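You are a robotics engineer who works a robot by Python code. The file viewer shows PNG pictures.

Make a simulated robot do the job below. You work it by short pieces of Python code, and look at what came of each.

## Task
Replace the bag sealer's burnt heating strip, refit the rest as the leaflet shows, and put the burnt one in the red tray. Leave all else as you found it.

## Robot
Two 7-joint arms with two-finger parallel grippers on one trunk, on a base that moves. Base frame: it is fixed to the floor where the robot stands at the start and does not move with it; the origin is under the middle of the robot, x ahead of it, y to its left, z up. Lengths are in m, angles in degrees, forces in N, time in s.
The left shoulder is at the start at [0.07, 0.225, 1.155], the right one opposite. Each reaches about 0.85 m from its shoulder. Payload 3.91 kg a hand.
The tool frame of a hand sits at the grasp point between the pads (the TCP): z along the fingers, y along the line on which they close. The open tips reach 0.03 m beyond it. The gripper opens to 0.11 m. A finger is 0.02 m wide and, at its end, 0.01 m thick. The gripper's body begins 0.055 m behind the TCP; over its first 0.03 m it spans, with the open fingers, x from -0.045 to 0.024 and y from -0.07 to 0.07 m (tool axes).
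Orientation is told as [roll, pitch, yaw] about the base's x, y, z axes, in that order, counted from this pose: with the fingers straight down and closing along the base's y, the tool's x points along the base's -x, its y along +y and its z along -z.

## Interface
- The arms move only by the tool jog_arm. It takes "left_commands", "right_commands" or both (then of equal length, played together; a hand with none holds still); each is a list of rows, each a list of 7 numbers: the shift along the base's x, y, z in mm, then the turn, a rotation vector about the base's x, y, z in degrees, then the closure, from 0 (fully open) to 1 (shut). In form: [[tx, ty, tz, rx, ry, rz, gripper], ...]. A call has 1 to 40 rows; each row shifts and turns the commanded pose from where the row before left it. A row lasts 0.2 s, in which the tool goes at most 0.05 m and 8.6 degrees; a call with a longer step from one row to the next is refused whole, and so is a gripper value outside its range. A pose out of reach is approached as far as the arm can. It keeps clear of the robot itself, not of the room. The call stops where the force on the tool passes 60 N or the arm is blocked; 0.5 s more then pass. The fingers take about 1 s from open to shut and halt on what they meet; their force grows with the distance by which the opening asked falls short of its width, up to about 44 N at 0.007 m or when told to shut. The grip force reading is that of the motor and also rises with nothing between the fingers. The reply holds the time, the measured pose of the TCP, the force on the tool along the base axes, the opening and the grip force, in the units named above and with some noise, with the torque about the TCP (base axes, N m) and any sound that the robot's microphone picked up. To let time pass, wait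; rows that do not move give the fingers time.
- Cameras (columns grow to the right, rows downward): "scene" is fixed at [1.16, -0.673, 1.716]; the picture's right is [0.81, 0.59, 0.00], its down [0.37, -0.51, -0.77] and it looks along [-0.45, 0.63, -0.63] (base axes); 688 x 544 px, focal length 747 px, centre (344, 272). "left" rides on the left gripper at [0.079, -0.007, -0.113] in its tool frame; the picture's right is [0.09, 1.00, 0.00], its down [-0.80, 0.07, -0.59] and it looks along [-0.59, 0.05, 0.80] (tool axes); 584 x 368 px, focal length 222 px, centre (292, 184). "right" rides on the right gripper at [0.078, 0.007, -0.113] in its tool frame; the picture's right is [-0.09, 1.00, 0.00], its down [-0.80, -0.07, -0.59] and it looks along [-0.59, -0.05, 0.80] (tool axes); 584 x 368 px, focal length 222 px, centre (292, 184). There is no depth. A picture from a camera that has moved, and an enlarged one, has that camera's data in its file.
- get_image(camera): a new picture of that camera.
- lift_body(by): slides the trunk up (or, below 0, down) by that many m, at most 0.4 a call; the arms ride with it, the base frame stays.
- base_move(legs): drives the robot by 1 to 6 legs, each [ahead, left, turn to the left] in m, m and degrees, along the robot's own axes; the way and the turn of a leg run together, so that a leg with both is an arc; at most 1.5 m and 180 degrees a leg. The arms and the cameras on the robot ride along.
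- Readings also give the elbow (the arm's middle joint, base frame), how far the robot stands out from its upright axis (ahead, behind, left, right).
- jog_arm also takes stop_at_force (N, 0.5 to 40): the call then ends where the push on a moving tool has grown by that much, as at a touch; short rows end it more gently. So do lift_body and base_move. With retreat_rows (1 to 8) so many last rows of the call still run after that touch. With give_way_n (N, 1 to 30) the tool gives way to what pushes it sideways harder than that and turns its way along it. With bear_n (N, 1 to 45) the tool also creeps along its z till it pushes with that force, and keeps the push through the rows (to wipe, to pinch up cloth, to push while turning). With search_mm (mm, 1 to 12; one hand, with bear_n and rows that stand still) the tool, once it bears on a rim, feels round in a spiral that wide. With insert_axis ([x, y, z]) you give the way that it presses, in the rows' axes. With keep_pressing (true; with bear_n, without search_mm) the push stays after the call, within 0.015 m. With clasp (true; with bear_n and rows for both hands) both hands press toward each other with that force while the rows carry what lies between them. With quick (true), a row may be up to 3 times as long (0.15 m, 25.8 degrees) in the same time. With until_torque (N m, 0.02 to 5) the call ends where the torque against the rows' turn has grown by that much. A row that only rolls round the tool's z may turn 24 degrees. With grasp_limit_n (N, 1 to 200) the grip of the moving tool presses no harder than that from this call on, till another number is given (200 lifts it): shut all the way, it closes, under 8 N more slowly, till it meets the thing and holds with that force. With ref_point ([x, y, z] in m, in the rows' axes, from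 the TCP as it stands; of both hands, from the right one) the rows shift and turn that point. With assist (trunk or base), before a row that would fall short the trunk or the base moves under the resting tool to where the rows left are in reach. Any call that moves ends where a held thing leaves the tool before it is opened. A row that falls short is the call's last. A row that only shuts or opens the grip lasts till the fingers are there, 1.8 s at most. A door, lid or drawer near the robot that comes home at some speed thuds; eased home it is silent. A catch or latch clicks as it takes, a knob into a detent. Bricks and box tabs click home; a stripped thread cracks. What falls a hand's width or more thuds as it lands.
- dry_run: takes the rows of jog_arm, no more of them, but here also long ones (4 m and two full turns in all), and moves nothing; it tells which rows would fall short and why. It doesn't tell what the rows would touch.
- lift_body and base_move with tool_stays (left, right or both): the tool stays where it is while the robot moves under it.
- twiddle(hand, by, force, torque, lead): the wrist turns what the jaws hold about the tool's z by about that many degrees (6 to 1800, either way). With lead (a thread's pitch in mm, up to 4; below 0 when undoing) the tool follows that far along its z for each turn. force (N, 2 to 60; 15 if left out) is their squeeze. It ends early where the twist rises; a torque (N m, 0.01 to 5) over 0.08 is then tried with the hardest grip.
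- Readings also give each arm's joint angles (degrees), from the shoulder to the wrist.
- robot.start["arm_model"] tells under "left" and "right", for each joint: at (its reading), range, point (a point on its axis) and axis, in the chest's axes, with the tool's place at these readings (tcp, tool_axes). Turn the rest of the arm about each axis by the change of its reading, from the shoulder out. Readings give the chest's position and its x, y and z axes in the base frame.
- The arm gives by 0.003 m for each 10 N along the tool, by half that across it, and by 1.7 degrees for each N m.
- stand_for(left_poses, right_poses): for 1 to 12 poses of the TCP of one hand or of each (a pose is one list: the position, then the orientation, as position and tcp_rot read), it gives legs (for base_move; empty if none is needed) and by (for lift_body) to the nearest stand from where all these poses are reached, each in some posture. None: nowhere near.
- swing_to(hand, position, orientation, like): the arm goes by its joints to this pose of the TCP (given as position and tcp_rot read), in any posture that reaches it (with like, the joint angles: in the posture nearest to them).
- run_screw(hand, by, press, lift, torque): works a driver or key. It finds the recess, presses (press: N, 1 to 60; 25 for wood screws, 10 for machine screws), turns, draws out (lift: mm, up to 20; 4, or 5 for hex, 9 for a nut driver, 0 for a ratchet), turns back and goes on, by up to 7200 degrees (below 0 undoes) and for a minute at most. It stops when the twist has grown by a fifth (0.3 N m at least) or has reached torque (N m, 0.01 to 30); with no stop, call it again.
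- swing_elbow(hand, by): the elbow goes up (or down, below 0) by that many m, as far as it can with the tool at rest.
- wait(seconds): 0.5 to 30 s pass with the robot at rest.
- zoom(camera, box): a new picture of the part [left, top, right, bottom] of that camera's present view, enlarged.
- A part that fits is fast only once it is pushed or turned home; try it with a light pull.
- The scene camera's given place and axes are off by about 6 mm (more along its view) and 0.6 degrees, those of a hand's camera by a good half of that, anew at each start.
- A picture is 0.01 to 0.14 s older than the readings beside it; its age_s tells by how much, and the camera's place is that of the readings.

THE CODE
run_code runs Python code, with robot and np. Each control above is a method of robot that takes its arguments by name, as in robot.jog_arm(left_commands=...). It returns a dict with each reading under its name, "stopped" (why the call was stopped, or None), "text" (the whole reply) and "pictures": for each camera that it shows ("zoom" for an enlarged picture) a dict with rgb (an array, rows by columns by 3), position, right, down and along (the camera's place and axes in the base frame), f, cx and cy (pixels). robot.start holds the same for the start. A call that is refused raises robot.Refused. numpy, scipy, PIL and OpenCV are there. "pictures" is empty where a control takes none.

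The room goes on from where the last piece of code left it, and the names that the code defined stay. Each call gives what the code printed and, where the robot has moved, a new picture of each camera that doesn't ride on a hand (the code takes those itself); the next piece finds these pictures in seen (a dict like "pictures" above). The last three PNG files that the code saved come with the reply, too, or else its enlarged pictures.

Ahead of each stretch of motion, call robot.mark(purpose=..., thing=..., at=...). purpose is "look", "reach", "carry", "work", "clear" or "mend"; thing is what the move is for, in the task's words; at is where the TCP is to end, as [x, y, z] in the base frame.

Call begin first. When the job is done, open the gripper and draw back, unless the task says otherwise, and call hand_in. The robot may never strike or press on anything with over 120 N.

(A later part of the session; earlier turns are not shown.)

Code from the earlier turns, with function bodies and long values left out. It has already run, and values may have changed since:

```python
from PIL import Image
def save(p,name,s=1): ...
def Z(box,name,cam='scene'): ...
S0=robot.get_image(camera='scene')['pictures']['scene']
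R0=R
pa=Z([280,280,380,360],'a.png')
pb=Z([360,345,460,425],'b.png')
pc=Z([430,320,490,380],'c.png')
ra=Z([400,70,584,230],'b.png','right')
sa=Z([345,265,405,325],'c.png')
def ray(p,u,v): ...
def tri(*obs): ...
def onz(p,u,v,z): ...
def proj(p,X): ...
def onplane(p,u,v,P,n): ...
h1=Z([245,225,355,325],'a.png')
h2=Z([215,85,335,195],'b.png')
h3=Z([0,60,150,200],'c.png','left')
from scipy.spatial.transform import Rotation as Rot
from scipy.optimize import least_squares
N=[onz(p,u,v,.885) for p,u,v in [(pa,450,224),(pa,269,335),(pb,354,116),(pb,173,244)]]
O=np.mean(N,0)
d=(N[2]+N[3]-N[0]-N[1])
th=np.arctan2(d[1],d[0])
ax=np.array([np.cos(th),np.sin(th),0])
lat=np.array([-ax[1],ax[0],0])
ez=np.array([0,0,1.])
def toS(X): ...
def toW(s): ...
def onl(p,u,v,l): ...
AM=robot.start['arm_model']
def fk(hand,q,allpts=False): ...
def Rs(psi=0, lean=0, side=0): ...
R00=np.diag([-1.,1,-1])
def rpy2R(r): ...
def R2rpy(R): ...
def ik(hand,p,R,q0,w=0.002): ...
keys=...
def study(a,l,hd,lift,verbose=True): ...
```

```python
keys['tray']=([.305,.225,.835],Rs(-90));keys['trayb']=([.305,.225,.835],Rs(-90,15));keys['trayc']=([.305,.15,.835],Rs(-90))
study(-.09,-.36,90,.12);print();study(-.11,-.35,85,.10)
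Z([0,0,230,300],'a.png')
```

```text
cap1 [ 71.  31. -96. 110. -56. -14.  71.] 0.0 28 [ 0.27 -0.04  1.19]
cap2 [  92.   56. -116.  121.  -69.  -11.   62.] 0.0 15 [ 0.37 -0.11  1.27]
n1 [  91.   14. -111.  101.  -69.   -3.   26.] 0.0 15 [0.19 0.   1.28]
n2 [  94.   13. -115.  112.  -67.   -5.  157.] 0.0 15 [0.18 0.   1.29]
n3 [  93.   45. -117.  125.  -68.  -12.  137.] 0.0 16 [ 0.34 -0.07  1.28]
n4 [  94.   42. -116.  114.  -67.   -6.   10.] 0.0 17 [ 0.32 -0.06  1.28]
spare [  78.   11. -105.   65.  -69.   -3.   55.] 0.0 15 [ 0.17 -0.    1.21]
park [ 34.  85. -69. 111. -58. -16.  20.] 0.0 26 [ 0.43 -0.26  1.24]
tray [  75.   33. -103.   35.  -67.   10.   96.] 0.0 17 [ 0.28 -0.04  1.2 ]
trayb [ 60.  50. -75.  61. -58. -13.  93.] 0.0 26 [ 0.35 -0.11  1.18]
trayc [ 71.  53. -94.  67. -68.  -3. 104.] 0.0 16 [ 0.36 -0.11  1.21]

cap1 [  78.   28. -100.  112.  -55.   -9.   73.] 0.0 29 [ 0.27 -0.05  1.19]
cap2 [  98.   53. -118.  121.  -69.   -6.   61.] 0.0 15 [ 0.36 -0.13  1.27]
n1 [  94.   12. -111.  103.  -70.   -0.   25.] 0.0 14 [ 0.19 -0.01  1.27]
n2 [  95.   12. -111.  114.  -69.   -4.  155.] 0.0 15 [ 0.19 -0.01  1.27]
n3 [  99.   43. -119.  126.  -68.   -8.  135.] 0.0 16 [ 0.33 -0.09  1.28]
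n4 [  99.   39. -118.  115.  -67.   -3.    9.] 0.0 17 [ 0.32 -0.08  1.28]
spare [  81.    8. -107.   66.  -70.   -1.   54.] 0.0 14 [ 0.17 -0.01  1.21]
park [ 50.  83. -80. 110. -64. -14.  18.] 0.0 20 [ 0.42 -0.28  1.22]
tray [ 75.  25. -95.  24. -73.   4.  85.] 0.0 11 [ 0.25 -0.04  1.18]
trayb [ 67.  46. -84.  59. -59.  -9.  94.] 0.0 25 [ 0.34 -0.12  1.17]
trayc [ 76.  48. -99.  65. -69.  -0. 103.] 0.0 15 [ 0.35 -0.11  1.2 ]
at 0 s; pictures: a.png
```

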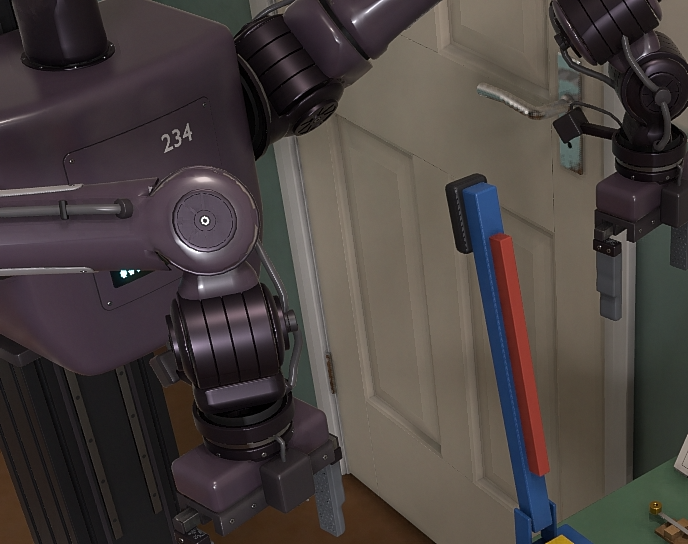

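```python
tgt=toW([-.09,-.37,0]);hd=np.degrees(th)+90;w=np.radians(hd-0.1)
A=np.array([[np.sin(w),-(1-np.cos(w))],[1-np.cos(w),np.sin(w)]])/w
v=np.linalg.solve(A,tgt[:2]);print(tgt,hd,v)
endp=tgt+Rot.from_euler('z',hd,degrees=True).apply([0.4823,-0.1997,1.142])
robot.mark(purpose='reach',thing="bag sealer's cap",at=endp.round(3).tolist())
r=robot.lift_body(by=0.12);print(r['stopped'],r['right_position'])
r=robot.base_move(legs=[[float(v[0]),float(v[1]),float(hd-0.1)]]);print(r['text'])
print(toS([*r['robot x, y, heading'][:2],0]))
```

```text
[ 0.5333 -0.3228  0.    ] 78.09024557569695 [ 0.2287 -0.6343]
None [0.4839, -0.1989, 1.1422]
time: 6.3
left_position: [0.3422, 0.2242, 1.1644]
left_tcp_rot: [0.1, 0.2, 79.0]
left_force: [-0.5, 0.4, 0.6]
left_moment: [0.04, 0.01, 0.02]
left_grip_width: 0.1102
left_gripper_force: 0.0
left_joint angles: [138.5, 44.2, -130.2, 96.3, -84.0, 32.0, 131.8]
left_elbow: [0.1614, -0.0092, 1.4325]
right_position: [0.8197, 0.1208, 1.142]
right_tcp_rot: [-0.1, 0.2, 79.0]
right_force: [0.0, 0.4, 0.0]
right_moment: [0.03, 0.0, 0.01]
right_grip_width: 0.1096
right_gripper_force: 0.0
right_joint angles: [128.2, 39.1, -116.3, 101.5, -83.8, 28.0, 147.1]
right_elbow: [0.9767, -0.1302, 1.4211]
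trunk travel left (down, up): [-0.77, 0.17]
robot x, y, heading: [0.5325, -0.3166, 79.1]
stands out: [0.548, 0.265, 0.504, 0.478]
chest position: [0.5331, -0.3108, 1.2744]
chest axes: [[0.1901, 0.9817, -0.0046], [-0.9818, 0.1902, 0.0], [0.0009, 0.0045, 1.0]]
cut short: leg 1
[-0.0921 -0.3641  0.    ]
at 6 s; pictures: scene
```

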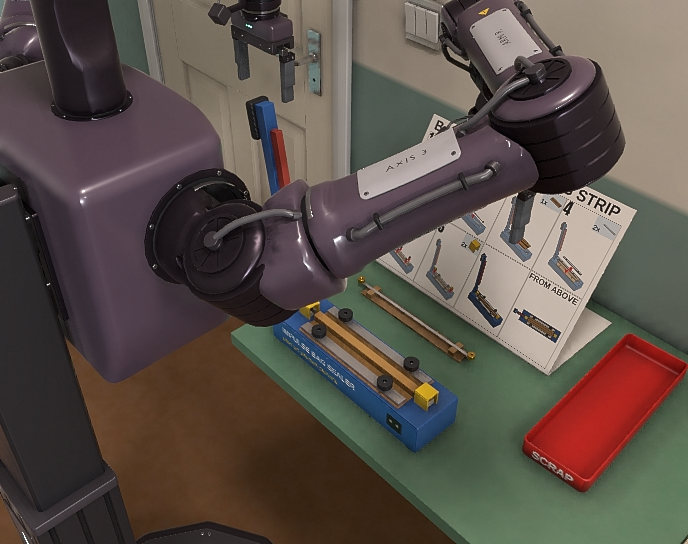

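```python
print(r['stopped'])
def state(r,h='right'): return np.array(r[h+'_position']),rpy2R(r[h+'_tcp_rot'])
def pic(cam='right',name=None,s=2):
    g=robot.get_image(camera=cam);p=g['pictures'][cam]
    if name: save(p,name,s)
    return p,g
R1,g=pic('right','a.png');L1,_=pic('left','b.png')
print(g.keys(),g['text'])
```

```text
None
dict_keys(['stopped', 'text', 'taken', 'pictures']) taken
at 6 s; pictures: a.png, b.png
```

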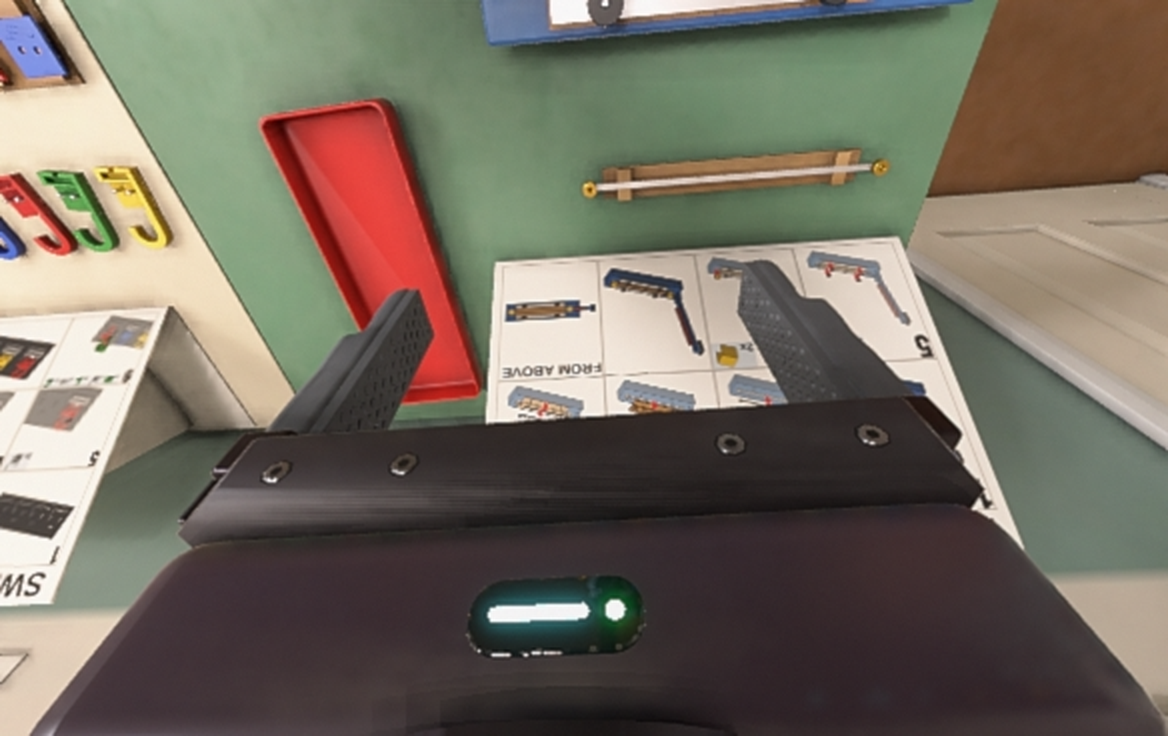

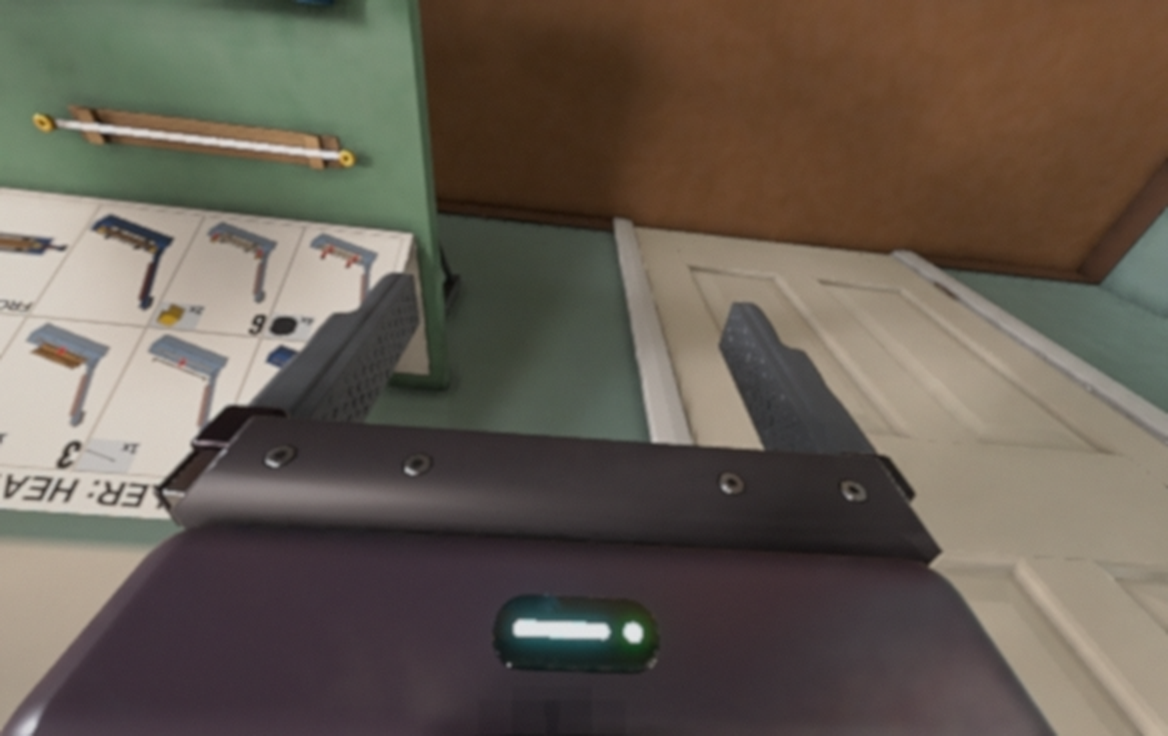

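```python
import cv2
from PIL import ImageDraw
def campose(cam='right',n=8):
    ps=[robot.get_image(camera=cam)['pictures'][cam] for _ in range(n)]
    P=np.array([p['position'] for p in ps]);M=np.array([np.column_stack([p['right'],p['down'],p['along']]) for p in ps])
    return P.mean(0),Rot.from_matrix(M).mean().as_matrix(),P.std(0),M.std(0).max(),ps[-1]
print(campose()[:4])
print(np.array(r['right_position']),r['right_tcp_rot'])
p,R=state(r);c,M,_,_,_=campose()
print(R.T@(c-p),R.T@M)
print(R1['position'].tolist(),R1['right'].tolist())
def zoomat(cam,uv,k=6):
    W,H=(688,544) if cam=='scene' else (584,368)
    w,h=W/k,H/k
    l=float(np.clip(uv[0]-w/2,0,W-w));t=float(np.clip(uv[1]-h/2,0,H-h))
    return robot.zoom(camera=cam,box=[int(round(l)),int(round(t)),int(round(l+w)),int(round(t+h))])['pictures']['zoom']
e1=zoomat('right',(440,84));e2=zoomat('right',(295,95));e3=zoomat('right',(302,5))
save(e1,'a.png');save(e2,'b.png');save(e3,'c.png')
print([(p['f'],p['cx'],p['cy'],p['position']) for p in (e1,e2,e3)])
```

```text
(array([0.7978, 0.0453, 1.2561]), array([[-0.9611,  0.2217,  0.1647],
       [ 0.2762,  0.7748,  0.5687],
       [-0.0015,  0.5921, -0.8059]]), array([0., 0., 0.]), np.float64(1.1102230246251565e-16))
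[0.8197 0.1208 1.142 ] [-0.1, 0.2, 79.0]
[ 0.0787  0.0069 -0.1138] [[-0.0877 -0.8008 -0.5925]
 [ 0.9961 -0.0709 -0.0518]
 [-0.0005 -0.5948  0.8039]]
[0.7978, 0.0453, 1.2561] [-0.9611, 0.2762, -0.0015]
[(1314.9, -586.5, 777.5, array([0.7978, 0.0453, 1.2561])), (1314.9, 274.2, 712.3, array([0.7978, 0.0453, 1.2561])), (1320.2, 232.4, 1096.5, array([0.7978, 0.0453, 1.2561]))]
at 6 s; pictures: a.png, b.png, c.png
```

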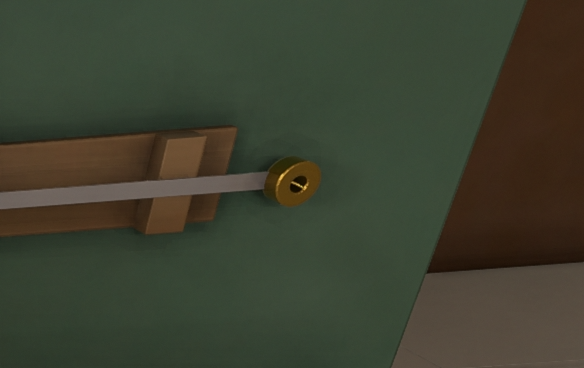

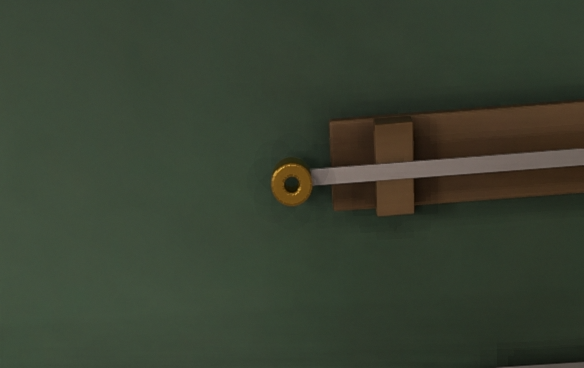

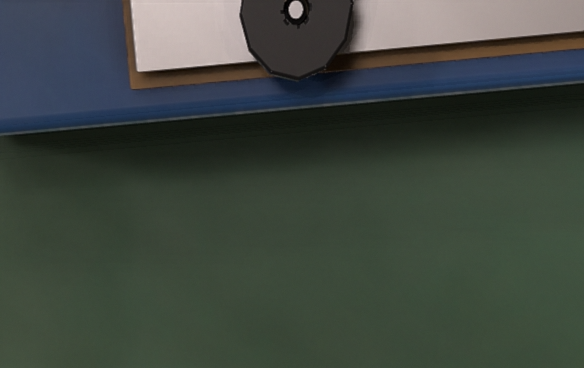

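```python
from scipy.spatial.transform import Slerp
OBS=[]  # (name, picture, u, v)
OBS+=[('eye1',e1,298.5,184.5),('eye2',e2,292,184.5),('NL2',e3,296,9)]
f1=zoomat('right',(205,160));f2=zoomat('right',(382,148))
CUR={'p':state(r)[0],'R':state(r)[1],'g':0.0}
def gw(w): return float(np.clip(1-w/0.11,0,1))
def plan(wps,v=0.035,wv=7.0,rad=0.015,ease=True):
    """wps: list of (p,R,g) (None keeps). Rows along a polyline with rounded corners."""
    P=[CUR['p']];Rr=[CUR['R']];G=[CUR['g']]
    for p,R,g in wps:
        P.append(P[-1] if p is None else np.array(p,float));Rr.append(Rr[-1] if R is None else R);G.append(G[-1] if g is None else g)
    P=np.array(P);rot=Rot.from_matrix(np.array(Rr))
    vs=v if isinstance(v,(list,tuple)) else [v]*len(wps)
    dur=[max(np.linalg.norm(P[i+1]-P[i])/vs[i],np.degrees((rot[i+1]*rot[i].inv()).magnitude())/wv,0.3) for i in range(len(P)-1)]
    T=np.r_[0,np.cumsum(dur)];tot=T[-1]
    ramp=min(1.5,tot/2) if ease else 0
    n=int(np.ceil(tot+ramp));tt=np.linspace(0,tot+ramp,n+1)
    if ramp>0:
        s=np.where(tt<ramp,tt**2/(2*ramp),np.where(tt>tot,tot-(tot+ramp-tt)**2/(2*ramp),tt-ramp/2))
    else: s=tt
    s=np.clip(s,0,tot)
    pp=np.column_stack([np.interp(s,T,P[:,k]) for k in range(3)]);rr=Slerp(T,rot)(s);gg=np.interp(s,T,G)
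    rows=[[*((pp[i+1]-pp[i])*1000),*np.degrees((rr[i+1]*rr[i].inv()).as_rotvec()),float(gg[i+1])] for i in range(n)]
    return [[float(x) for x in row] for row in rows],P[-1],Rr[-1],G[-1]
LAST={}
def rep(r,tag=''):
    p,R=state(r);LAST['r']=r
    e=Rot.from_matrix(R@Rs().T).as_rotvec(degrees=True)
    extra=[l for l in r['text'].split('\n') if not l.startswith(('left_','right_','time','trunk','robot x','stands','chest'))]
    print(tag,'t',r.get('time'),'S',(toS(p)*1000).round(1),'rot(a,l,z)',np.array([e@ax,e@lat,e[2]]).round(1),'F',r['right_force'],'M',r['right_moment'],'w',r['right_grip_width'],r['right_gripper_force'],'stop',r['stopped'],extra)
def go(wps,v=0.035,wv=7.0,still=0,ease=True,**kw):
    rows,p,R,g=plan(wps,v,wv,ease=ease)
    rows+=[[0,0,0,0,0,0,g]]*still
    r=robot.jog_arm(right_commands=rows,**kw);rep(r)
    CUR['g']=g
    if r['stopped'] or kw.get('bear_n') or kw.get('give_way_n'): CUR['p'],CUR['R']=state(r)
    else: CUR['p'],CUR['R']=p,R
    return r
def mark(purpose,thing,p): robot.mark(purpose=purpose,thing=thing,at=[round(float(x),4) for x in p])
wp=[(toW([.133,0,1.0]),Rs(),gw(.05))]
print(robot.dry_run(right_commands=plan(wp)[0])['text'])
mark('reach','outer cap',toW([.133,0,.905]))
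r=go(wp);print(r['right_joint angles'],toS(r['right_elbow']),r['chest position'])
R2,_=pic('right','a.png');save(f1,'b.png');save(f2,'c.png')
```

```text
every row is in reach
 t 10.4 S [132.7  -0.5 999.1] rot(a,l,z) [-0.1  0.4 -0.1] F [0.5, -0.2, 1.1] M [0.0, 0.02, 0.01] w 0.05 0.0 stop None ["right joints allow a turn about the tool's z of: [100.0, -240.0]"]
[124.3, 57.0, -131.3, 131.3, -69.4, 6.1, 69.8] [ 0.3697 -0.1339  1.3635] [0.5329, -0.3115, 1.2746]
at 10 s; pictures: scene, a.png, b.png, c.png
```

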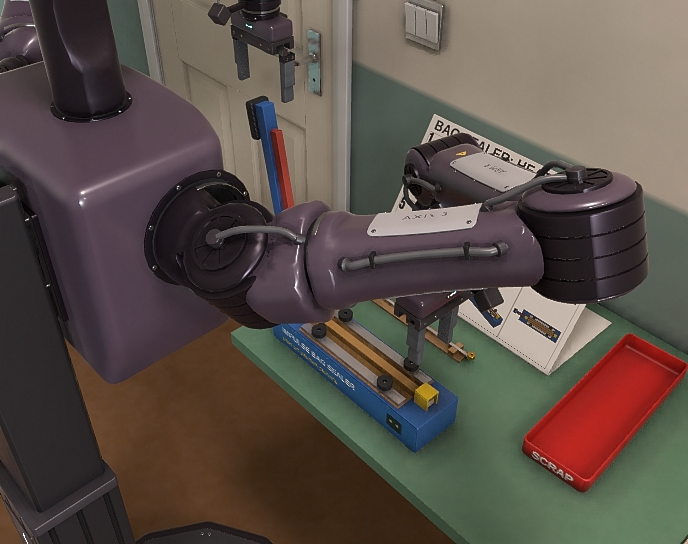

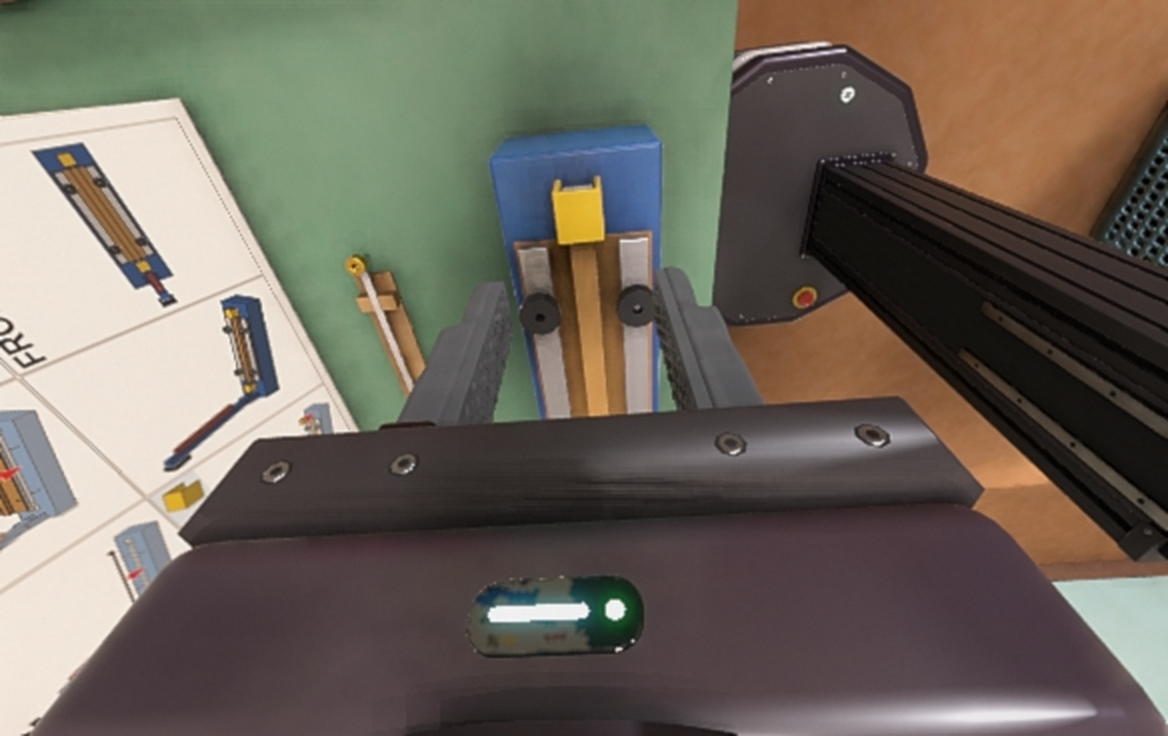

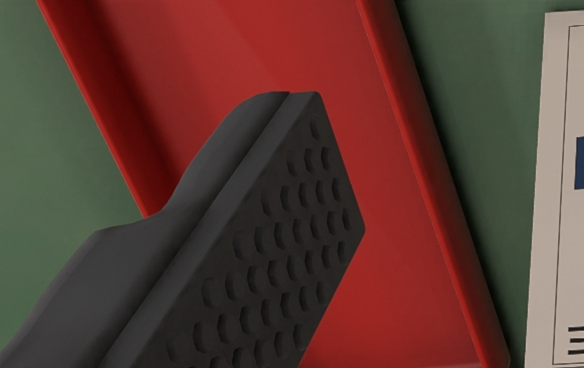

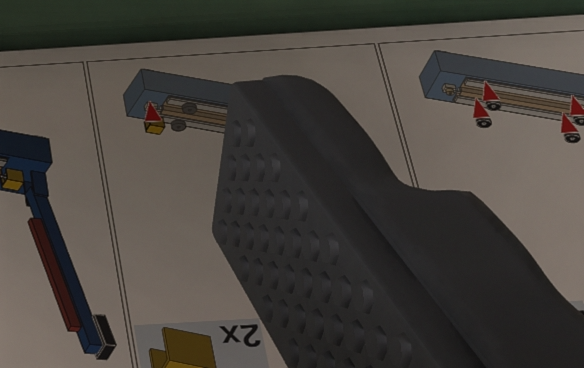

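```python
def grid(ps,name,cols=2,marks=None):
    ims=[]
    for i,p in enumerate(ps):
        im=Image.fromarray(np.clip(255*(p['rgb']/255.)**0.75,0,255).astype('uint8'))
        if marks:
            d=ImageDraw.Draw(im)
            for X in marks:
                u,v=proj(p,X);d.line([u-6,v,u-2,v],fill='cyan');d.line([u+2,v,u+6,v],fill='cyan');d.line([u,v-6,u,v-2],fill='cyan');d.line([u,v+2,u,v+6],fill='cyan')
        ims.append(im)
    W=max(i.width for i in ims);H=max(i.height for i in ims);rows=(len(ims)+cols-1)//cols
    out=Image.new('RGB',(W*cols,H*rows))
    for i,im in enumerate(ims): out.paste(im,((i%cols)*W,(i//cols)*H))
    out.save(name)
p,R=state(r);print(R.T@(R2['position']-p))
g1=zoomat('right',(290,108));g2=zoomat('right',(294,155));g3=zoomat('right',(180,135));g4=zoomat('right',(335,155))
grid([g1],'a.png',1);grid([g2],'b.png',1);grid([g3],'c.png',1)
RD={'R1':None,'R2':r}
```

```text
[ 0.0779  0.0066 -0.1147]
at 10 s; pictures: a.png, b.png, c.png
```

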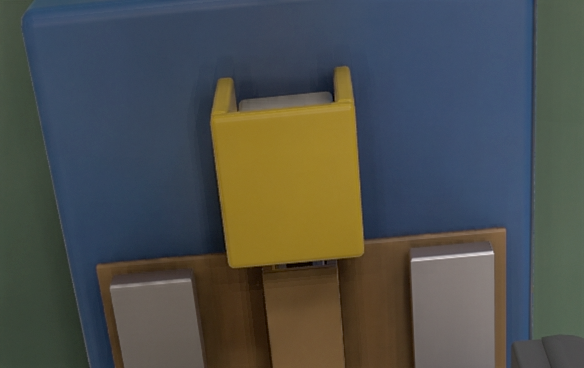

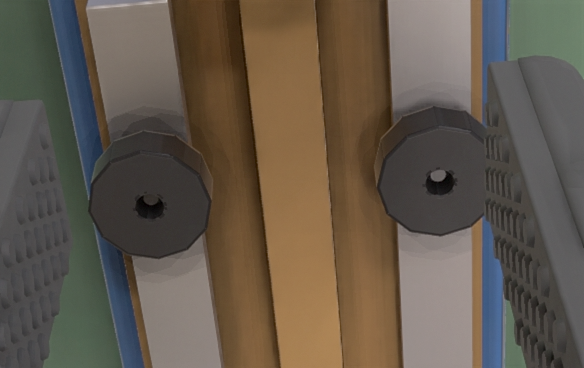

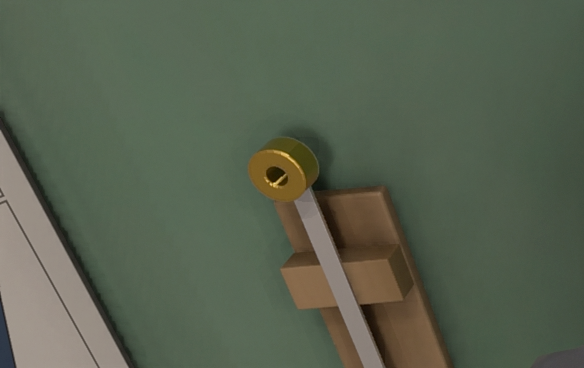

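```python
for i in range(4):
    r=robot.wait(seconds=0.5);P_,_=pic()
    p,R=state(r);print(p,r['right_tcp_rot'],P_['position'],P_['along'],R.T@(P_['position']-p),r['right_joint angles'],r['chest position'])
print(R2['position'],R2['along'])
```

```text
[ 0.8279 -0.0073  0.9992] [0.2, -0.4, 168.1] [ 0.9037 -0.0301  1.1132] [-0.5755  0.1741 -0.7991] [ 0.0781  0.0071 -0.1145] [124.4, 57.2, -131.3, 131.3, -69.3, 6.1, 69.7] [0.533, -0.3117, 1.2746]
[ 0.8279 -0.0075  0.9992] [0.2, -0.4, 168.1] [ 0.9044 -0.0307  1.1124] [-0.574   0.1739 -0.8002] [ 0.0788  0.0073 -0.1137] [124.4, 57.2, -131.3, 131.3, -69.3, 6.1, 69.7] [0.5331, -0.3118, 1.2746]
[ 0.8279 -0.0075  0.9992] [0.2, -0.4, 168.1] [ 0.9044 -0.0307  1.1124] [-0.574   0.1738 -0.8002] [ 0.0788  0.0073 -0.1137] [124.4, 57.2, -131.3, 131.3, -69.3, 6.1, 69.7] [0.5331, -0.3118, 1.2746]
[ 0.8279 -0.0075  0.9992] [0.2, -0.4, 168.1] [ 0.9044 -0.0307  1.1124] [-0.574   0.1739 -0.8002] [ 0.0788  0.0073 -0.1137] [124.4, 57.2, -131.3, 131.3, -69.3, 6.1, 69.7] [0.5331, -0.3118, 1.2746]
[ 0.9032 -0.0298  1.1133] [-0.5744  0.1726 -0.8002]
at 12 s; pictures: scene
```

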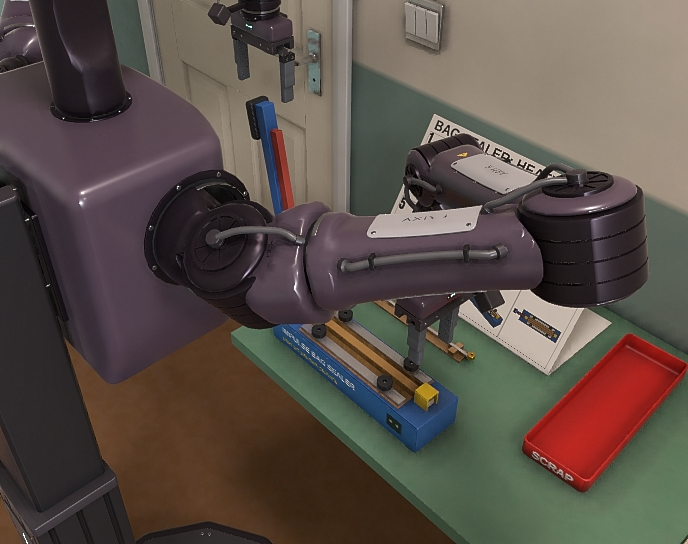

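```python
g1b=zoomat('right',(290,108));g2b=zoomat('right',(294,155));g3b=zoomat('right',(180,135))
def shift(a,b,box):
    A=cv2.cvtColor(a['rgb'],cv2.COLOR_RGB2GRAY).astype('float32');B=cv2.cvtColor(b['rgb'],cv2.COLOR_RGB2GRAY).astype('float32')
    l,t,r_,b_=box;res=cv2.matchTemplate(B,A[t:b_,l:r_],cv2.TM_CCOEFF_NORMED);_,m,_,(x,y)=cv2.minMaxLoc(res)
    def sub(a,b,c): return 0.5*(a-c)/(a-2*b+c)
    try: return round(x+sub(*res[y,x-1:x+2])-l,2),round(y+sub(*res[y-1:y+2,x])-t,2),round(m,3)
    except Exception: return x-l,y-t,m
print(shift(g1,g1b,(200,55,375,280)),shift(g2,g2b,(85,120,220,265)),shift(g2,g2b,(480,45,570,200)),shift(g3,g3b,(240,130,330,210)))
X=toW([.075,.029,.885]);print(proj(g2b,X)-proj(g2,X))
print(RD['R2']['right_position'],RD['R2']['right_tcp_rot'])
grid([g2b],'a.png',1)
s1=zoomat('scene',proj(S0,toW([.133,0,.93])),5);grid([s1],'b.png',1)
```

```text
(np.float32(2.43), np.float32(0.65), 0.994) (np.float32(2.59), np.float32(-0.69), 0.973) (np.float32(0.19), np.float32(-0.07), 0.967) (np.float32(4.15), np.float32(-1.91), 0.99)
[-0.6617  8.436 ]
[0.8275, -0.0072, 0.9991] [0.1, -0.4, 168.0]
at 12 s; pictures: a.png, b.png
```

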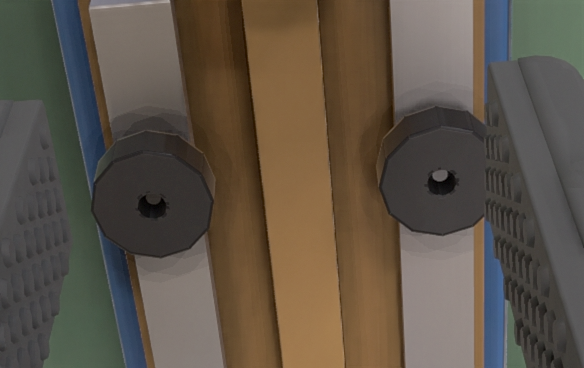

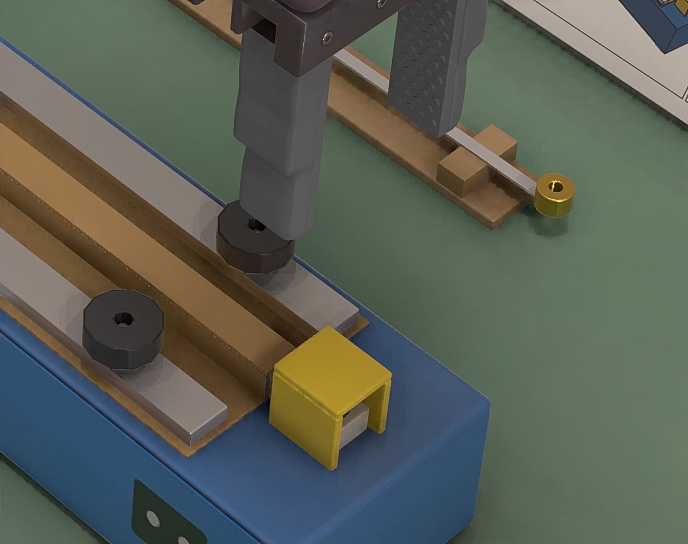

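```python
def tag(p,pos,rpy): p['tp']=np.array(pos,float);p['tR']=rpy2R(rpy);p['cam']='right';return p
for p in (ra,R0): tag(p,robot.start['right_position'],robot.start['right_tcp_rot'])
for p in (e1,e2,e3,f1,f2,R1): tag(p,[0.8197,0.1208,1.142],[-0.1,0.2,79.0])
for p in (g1,g2,g3,g4,R2): tag(p,RD['R2']['right_position'],RD['R2']['right_tcp_rot'])
for p in (g1b,g2b,g3b): tag(p,r['right_position'],r['right_tcp_rot'])
for p in (pa,pb,pc,sa,S0,h1,h2,s1): p['cam']='scene'
SC0=(np.array(S0['position']),Rot.from_matrix(np.column_stack([S0['right'],S0['down'],S0['along']])).as_matrix())
MT0=(np.array([0.0784,0.0069,-0.1138]),Rot.from_matrix(np.array([[-0.0877,-0.8008,-0.5925],[0.9961,-0.0709,-0.0518],[-0.0005,-0.5948,0.8039]])).as_matrix())
CAL={'x':np.zeros(12)}
def mount(x=None):
    x=CAL['x'] if x is None else x
    return MT0[0]+x[:3],MT0[1]@Rot.from_rotvec(x[3:6]).as_matrix()
def campose(p,x=None):
    x=CAL['x'] if x is None else x
    if p['cam']=='scene': return SC0[0]+x[6:9],SC0[1]@Rot.from_rotvec(x[9:12]).as_matrix()
    c,M=mount(x);return p['tp']+p['tR']@c,p['tR']@M
def proj(p,X,x=None):
    c,M=campose(p,x);q=M.T@(np.array(X)-c);return np.array([p['cx']+p['f']*q[0]/q[2],p['cy']+p['f']*q[1]/q[2]])
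def ray(p,u,v):
    c,M=campose(p);d=M@np.array([(u-p['cx'])/p['f'],(v-p['cy'])/p['f'],1]);return c,d/np.linalg.norm(d)
OBS=[('eye1',e1,298.5,184.5),('eye2',e2,292,184.5),('NL2',e3,296,9),('eye1',sa,222,121),('eye2',pc,448,311.5),('eye1',ra,569,119),('NL1',ra,346,279),
 ('NL1',pa,450,224),('NL2',pb,354,116),('NR2',pb,173,244),('NL2',g2,150,206),('NR2',g2,439.5,183),('eye2',g3,277,176),
 ('barR_o',pb,265,402),('barR_i',pb,313,367),('barL_o',pb,493,233),('barR_o',g1,494,252),('barR_i',g1,410,260),('barL_o',g1,110,286),('barL_o',e3,136,70),
 ('clR',pb,261,431),('clL',pb,507,249),('clR',g1,506,229),('clL',g1,97,266),('clL',e3,130,88)]
FOBS=[(f1,-1,1,.1096,319,92),(f1,-1,-1,.1096,364,231),(f2,1,1,.1096,232,84),(f2,1,-1,.1096,213,231),(g2,-1,1,.05,41,101),(g2,1,1,.05,490,62)]
PTS={}
def ba(verbose=True):
    names=sorted({o[0] for o in OBS});names=[n for n in names if sum(o[0]==n for o in OBS)>1]
    X0=np.array([tri(*[(p,u,v) for m,p,u,v in OBS if m==n])[0] for n in names])
    keys=sorted({tuple(p['tp']) for m,p,u,v in OBS if p['cam']=='right'})
    def f(z,show=False):
        x=z[:12];fg=z[12:15];X=z[15:15+3*len(names)].reshape(-1,3);J=z[15+3*len(names):].reshape(-1,6);res=[]
        for n,p,u,v in OBS:
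            if n not in names: continue
            q=p
            if p['cam']=='right':
                j=J[keys.index(tuple(p['tp']))];q=dict(p);q['tp']=p['tp']+j[:3];q['tR']=Rot.from_rotvec(j[3:]).as_matrix()@p['tR']
            e=proj(q,X[names.index(n)],x)-[u,v];res+=list(e/1.2)
            if show and np.abs(e).max()>2.0: print(n,p['cam'],u,v,e.round(1))
        for p,sy,sx,w,u,v in FOBS:
            e=proj(p,p['tp']+p['tR']@np.array([sx*(0.01+fg[0]),sy*(w/2+fg[1]),0.03+fg[2]]),x)-[u,v];res+=list(e/2.5)
            if show: print('finger',e.round(1))
        return np.r_[res,x[:3]/.003,x[3:6]/.006,x[6:9]/.008,x[9:12]/.01,fg/[.001,.0005,.0007],(J/[.0002,.0002,.0002,.0006,.0006,.0006]).ravel()]
    s=least_squares(f,np.r_[CAL['x'],0,0,0,X0.ravel(),np.zeros(6*len(keys))],x_scale=0.001,loss='soft_l1',f_scale=2)
    CAL['x']=s.x[:12];X=s.x[15:15+3*len(names)].reshape(-1,3)
    cov=np.linalg.inv(s.jac.T@s.jac);sd=np.sqrt(np.diag(cov))
    for n,Xi in zip(names,X): PTS[n]=Xi
    if verbose:
        f(s.x,True);print('cost',s.cost,'cal',(s.x[:15]*1000).round(2),'\nsd',(sd[:15]*1000).round(2))
        for i,n in enumerate(names): print(n,(toS(PTS[n])*1000).round(2),(sd[15+3*i:18+3*i]*1000).round(2))
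ba()
```

```text
finger [-0.4 -0.3]
finger [ 1.2 -0.8]
finger [-0.2 -0.4]
finger [-1.3  1.1]
finger [ 0.1 -0.3]
finger [0.4 1.7]
cost 6.386063496850406 cal [-4.69 -0.3   2.71  2.94  5.27  1.3   2.09 -3.37 -0.1  -0.59  0.72 -0.37 -0.39  1.03 -0.14] 
sd [0.75 0.4  0.98 2.38 2.   1.53 4.27 3.77 3.62 3.49 2.95 5.02 0.16 0.29 0.69]
NL1 [-74.43  29.24 880.4 ] [0.64 0.76 1.39]
NL2 [ 76.36  28.91 880.52] [0.53 0.3  1.41]
NR2 [ 76.79 -29.05 881.28] [0.67 0.36 1.44]
barL_o [113.14  36.63 866.2 ] [0.49 0.31 1.58]
barR_i [112.81 -21.05 865.33] [0.6  0.36 1.59]
barR_o [113.54 -36.88 866.83] [0.61 0.37 1.55]
clL [115.2   39.6  860.41] [0.49 0.31 1.61]
clR [115.72 -39.86 861.44] [0.61 0.39 1.55]
eye1 [-172.88  159.48  821.05] [0.69 0.63 1.69]
eye2 [ 93.65 159.93 820.64] [0.57 0.79 1.98]
at 12 s; pictures: none, as the robot has not moved
```

```python
def shot(X=None,k=6,cam='right',uv=None):
    if cam=='right':
        r=LAST['r'];base=dict(f=221.5,cx=292.,cy=184.);tag(base,r['right_position'],r['right_tcp_rot'])
    else: base=dict(f=747.3,cx=344.,cy=272.,cam='scene')
    if k==1: p=robot.get_image(camera=cam)['pictures'][cam]
    else: p=zoomat(cam,proj(base,X) if uv is None else uv,k)
    if cam=='right': tag(p,r['right_position'],r['right_tcp_rot'])
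    else: p['cam']='scene'
    return p
def S(X): return (toS(X)*1000).round(2)
def W(a,l,z): return toW(np.array([a,l,z])/1000.)
print([S(onz(g1,u,v,.8845)) for u,v in [(211,118),(355,106),(228,268),(364,256)]])
r=go([(W(134,0,927),Rs(),gw(.036))],still=2)
k1=shot(W(134,0,885));k2=shot(W(76,29,881));k3=shot(W(76,-29,881));k4=shot(W(93.6,160,821));k5=shot(W(134,0,885),5,'scene');k6=shot(W(113,36,866));k7=shot(W(113,-30,866))
grid([k1,k4],'a.png',2);grid([k6,k7],'b.png',2);grid([k5],'c.png',1)
```

```text
[array([147.23,  11.83, 884.5 ]), array([147.01, -11.98, 884.5 ]), array([121.59,  12.14, 884.5 ]), array([121.59, -11.94, 884.5 ])]
 t 15.1 S [132.2  -1.2 927.2] rot(a,l,z) [-0.1 -0.1 -0.2] F [1.3, -0.6, -0.1] M [0.02, -0.01, -0.01] w 0.0361 0.0 stop None ["right joints allow a turn about the tool's z of: [110.0, -240.0]"]
at 15 s; pictures: scene, a.png, b.png, c.png
```

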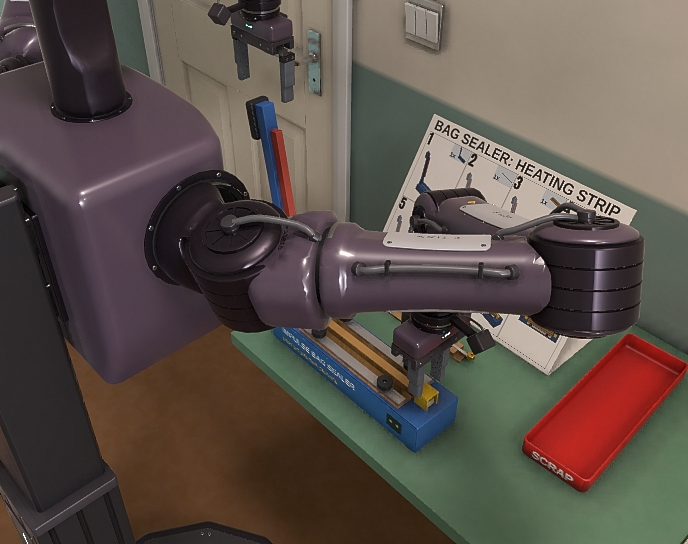

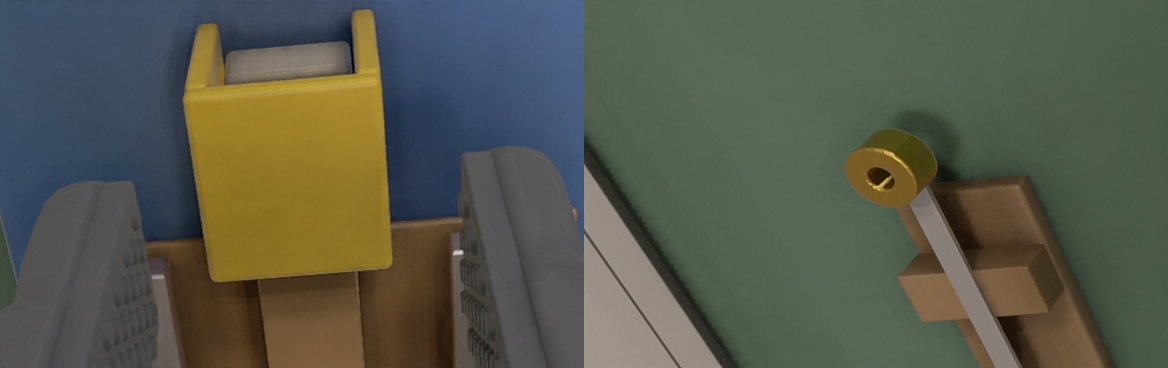

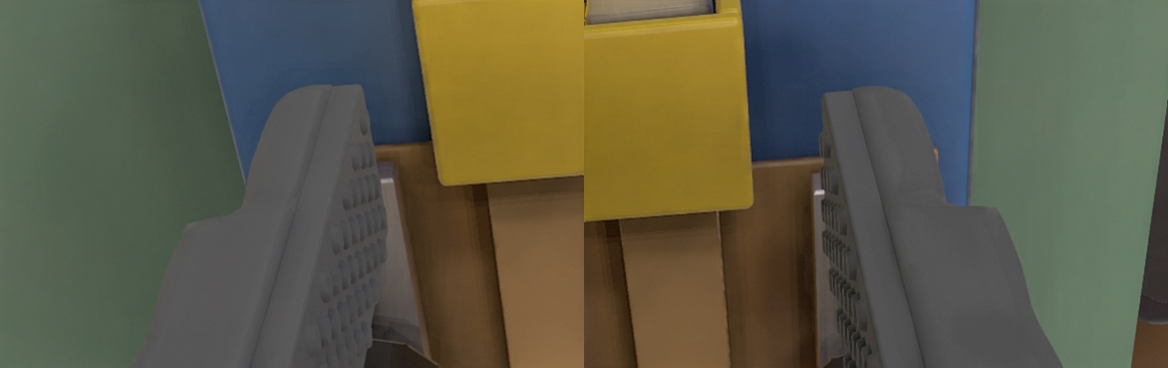

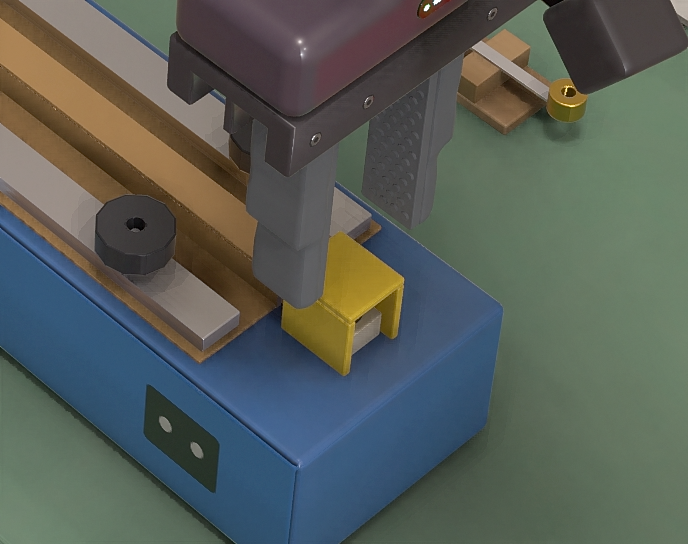

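```python
OBS+=[('eye2',k4,880.5-584,178),('c2a',k1,184,95),('c2a',g1,211,118),('c2b',k1,381,80),('c2b',g1,355,106),('c2c',k1,211,281),('c2c',g1,228,268),('c2d',k1,392,268),('c2d',g1,364,256),
 ('c2a',pb,538,319),('c2b',pb,465,371),('c2c',pb,452,254),('c2d',pb,378,307),('clR',k7,937-584,150)]
FOBS+=[(k1,-1,1,.0361,133,181),(k1,1,1,.0361,461,153)]
ba()
print(LAST['r']['chest position'],LAST['r']['right_joint angles'])
```

```text
finger [ 0.2 -0.6]
finger [ 2.1 -0.5]
finger [-1.4 -0.6]
finger [-2.4  1.6]
finger [ 0.4 -0.6]
finger [-0.5  1.5]
finger [-2.2  0.6]
finger [2.9 1.2]
cost 13.09590547526966 cal [-4.42 -0.18  2.59  1.93  4.81  1.34  2.49 -1.19  2.49 -2.7  -0.31  2.47 -0.33  1.01 -0.1 ] 
sd [0.59 0.34 0.89 1.91 1.75 1.38 3.32 3.27 3.4  2.95 2.44 3.8  0.15 0.21 0.69]
NL1 [-74.4   29.36 880.74] [0.62 0.74 1.32]
NL2 [ 76.34  28.97 880.74] [0.45 0.29 1.14]
NR2 [ 76.78 -29.   881.65] [0.6  0.32 1.22]
barL_o [113.1   36.67 866.3 ] [0.42 0.3  1.25]
barR_i [112.74 -21.02 865.59] [0.53 0.31 1.29]
barR_o [113.47 -36.84 867.13] [0.54 0.3  1.27]
c2a [147.19  11.76 885.02] [0.45 0.29 1.46]
c2b [147.49 -11.84 886.72] [0.45 0.23 1.36]
c2c [121.57  12.05 884.65] [0.52 0.3  1.35]
c2d [121.95 -11.8  885.83] [0.51 0.23 1.27]
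clL [115.15  39.65 860.48] [0.43 0.3  1.27]
clR [115.52 -39.69 861.49] [0.51 0.27 1.24]
eye1 [-172.87  159.64  820.93] [0.68 0.61 1.57]
eye2 [ 93.46 160.34 819.63] [0.5  0.72 1.49]
[0.5331, -0.3117, 1.2743] [106.1, 56.9, -126.7, 125.9, -66.1, -6.2, 65.9]
at 15 s; pictures: none, as the robot has not moved
```

```python
def sync(): CUR['p'],CUR['R']=state(LAST['r'])
def go(wps,v=0.035,wv=7.0,still=0,ease=True,**kw):
    sync()
    rows,p,R,g=plan(wps,v,wv,ease=ease)
    rows+=[[0,0,0,0,0,0,g]]*still
    r=robot.jog_arm(right_commands=rows,**kw);rep(r);CUR['g']=g
    return r
def grip(g,limit=None,still=0):
    kw={} if limit is None else dict(grasp_limit_n=limit)
    r=robot.jog_arm(right_commands=[[0,0,0,0,0,0,g]]*(1+still),**kw);rep(r,'grip');CUR['g']=g;return r
def here(): return S(state(LAST['r'])[0])
r=go([(W(134.5,0,898),Rs(),None)],v=0.015)
r=grip(1,25)
REC={'cap2':state(r)}
k=shot(W(134,0,885));grid([k],'a.png',1)
```

```text
t 16.2 S [134.6  -0.7 898.7] rot(a,l,z) [-0.1  0.3  0.3] F [0.8, 0.9, -0.9] M [-0.02, 0.0, 0.04] w 0.0361 0.1 stop None ["right joints allow a turn about the tool's z of: [110.0, -240.0]"]
grip t 17.5 S [135.9  -1.2 898.1] rot(a,l,z) [-0.2  0.3  0.3] F [0.7, 1.8, 0.2] M [0.04, 0.02, 0.0] w 0.0232 21.5 stop None ["right joints allow a turn about the tool's z of: [110.0, -240.0]", 'heard: pop']
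at 18 s; pictures: scene, a.png
```

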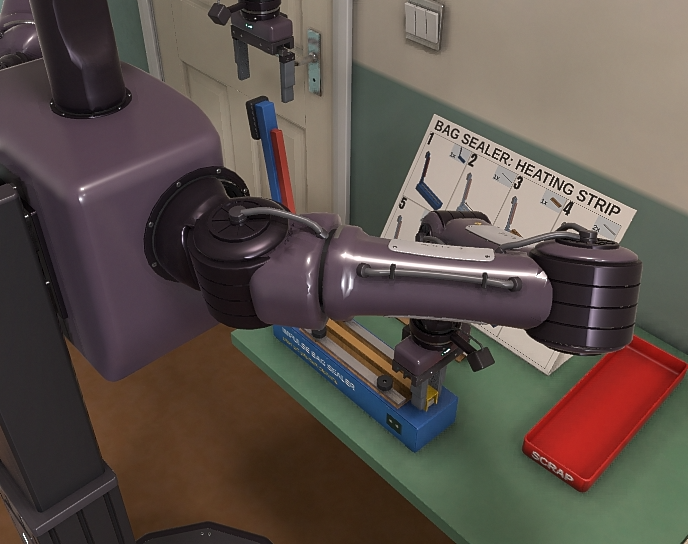

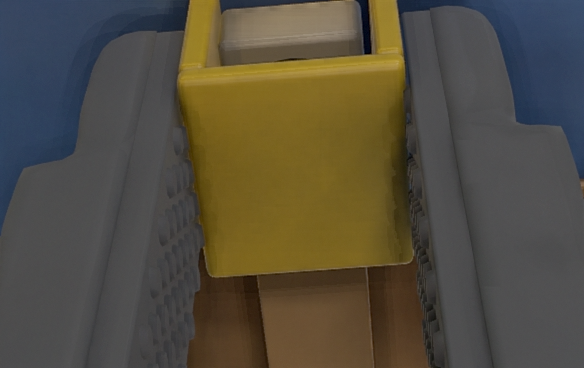

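```python
mark('work','outer cap',W(135,0,930))
r=go([(W(135,-0.5,925),Rs(),None)],v=0.008,stop_at_force=20)
k=shot(W(134,0,885),3);k2=shot(W(134,0,880),6,'scene');grid([k],'a.png',1);grid([k2],'b.png',1)
```

```text
t 19.1 S [135.   -0.9 926. ] rot(a,l,z) [ 0.3 -0.2 -0.3] F [1.2, 0.1, 0.5] M [0.05, -0.02, 0.02] w 0.0232 21.5 stop None ["right joints allow a turn about the tool's z of: [110.0, -240.0]"]
at 19 s; pictures: scene, a.png, b.png
```

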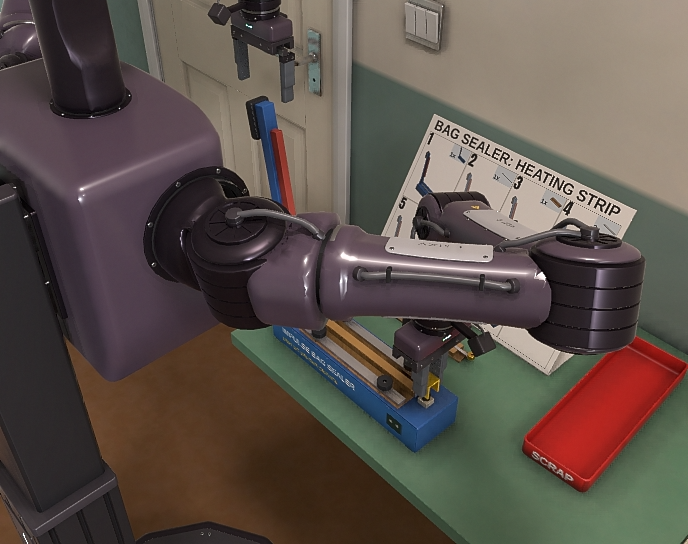

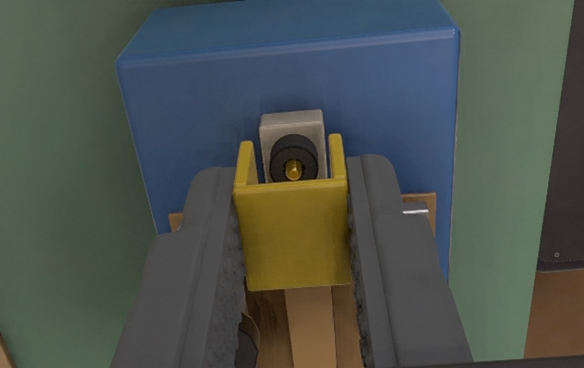

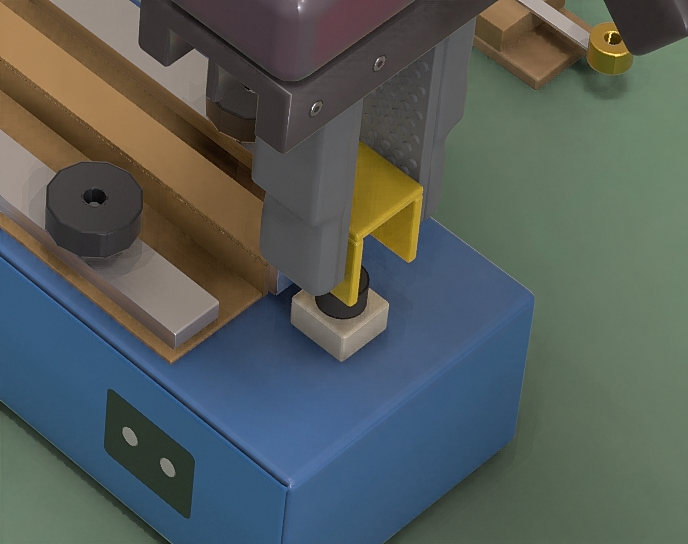

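```python
t2=shot(W(134,0,875));t2s=k2;grid([t2],'a.png',1)
print(S(onplane(k2,514,437,W(159.5,45,0),lat)),S(onplane(k2,533,297,W(159.5,45,0),lat)),S(onplane(k2,289,487,W(159.5,-45,0),lat)),S(onplane(k2,342,362,W(0,-8.5,0),lat)))
mark('carry','outer cap',W(220,145,835))
r=go([(W(150,20,928),Rs(),None),(W(212,135,885),None,None),(W(220,145,865),None,None),(W(220,145,843),None,None)],v=[.03,.035,.025,.02])
r=go([(W(220,145,828),Rs(),None)],v=0.0015,ease=False,stop_at_force=2.5)
```

```text
[159.92  45.   802.62] [159.61  45.   856.99] [160.23 -45.   858.56] [143.54  -8.5  860.73]
 t 21.3 S [219.9 146.4 843. ] rot(a,l,z) [-0.2  0.2  0.3] F [-0.3, 0.1, -0.4] M [-0.02, 0.01, 0.04] w 0.0232 21.3 stop None ["right joints allow a turn about the tool's z of: [140.0, -220.0]"]
 t 22.9 S [220.6 145.9 839. ] rot(a,l,z) [-0.2  0.2  0.3] F [-0.8, -0.3, -0.1] M [-0.01, 0.02, -0.04] w 0.0232 21.7 stop stopped in row 5 (right hand): the force on the tool changed by as much as was asked; the commanded pose now lies on the row's line, as far along as the tool got ["right joints allow a turn about the tool's z of: [150.0, -220.0]", "stopped in row 5 (right hand): the force on the tool changed by as much as was asked; the commanded pose now lies on the row's line, as far along as the tool got"]
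at 23 s; pictures: scene, a.png
```

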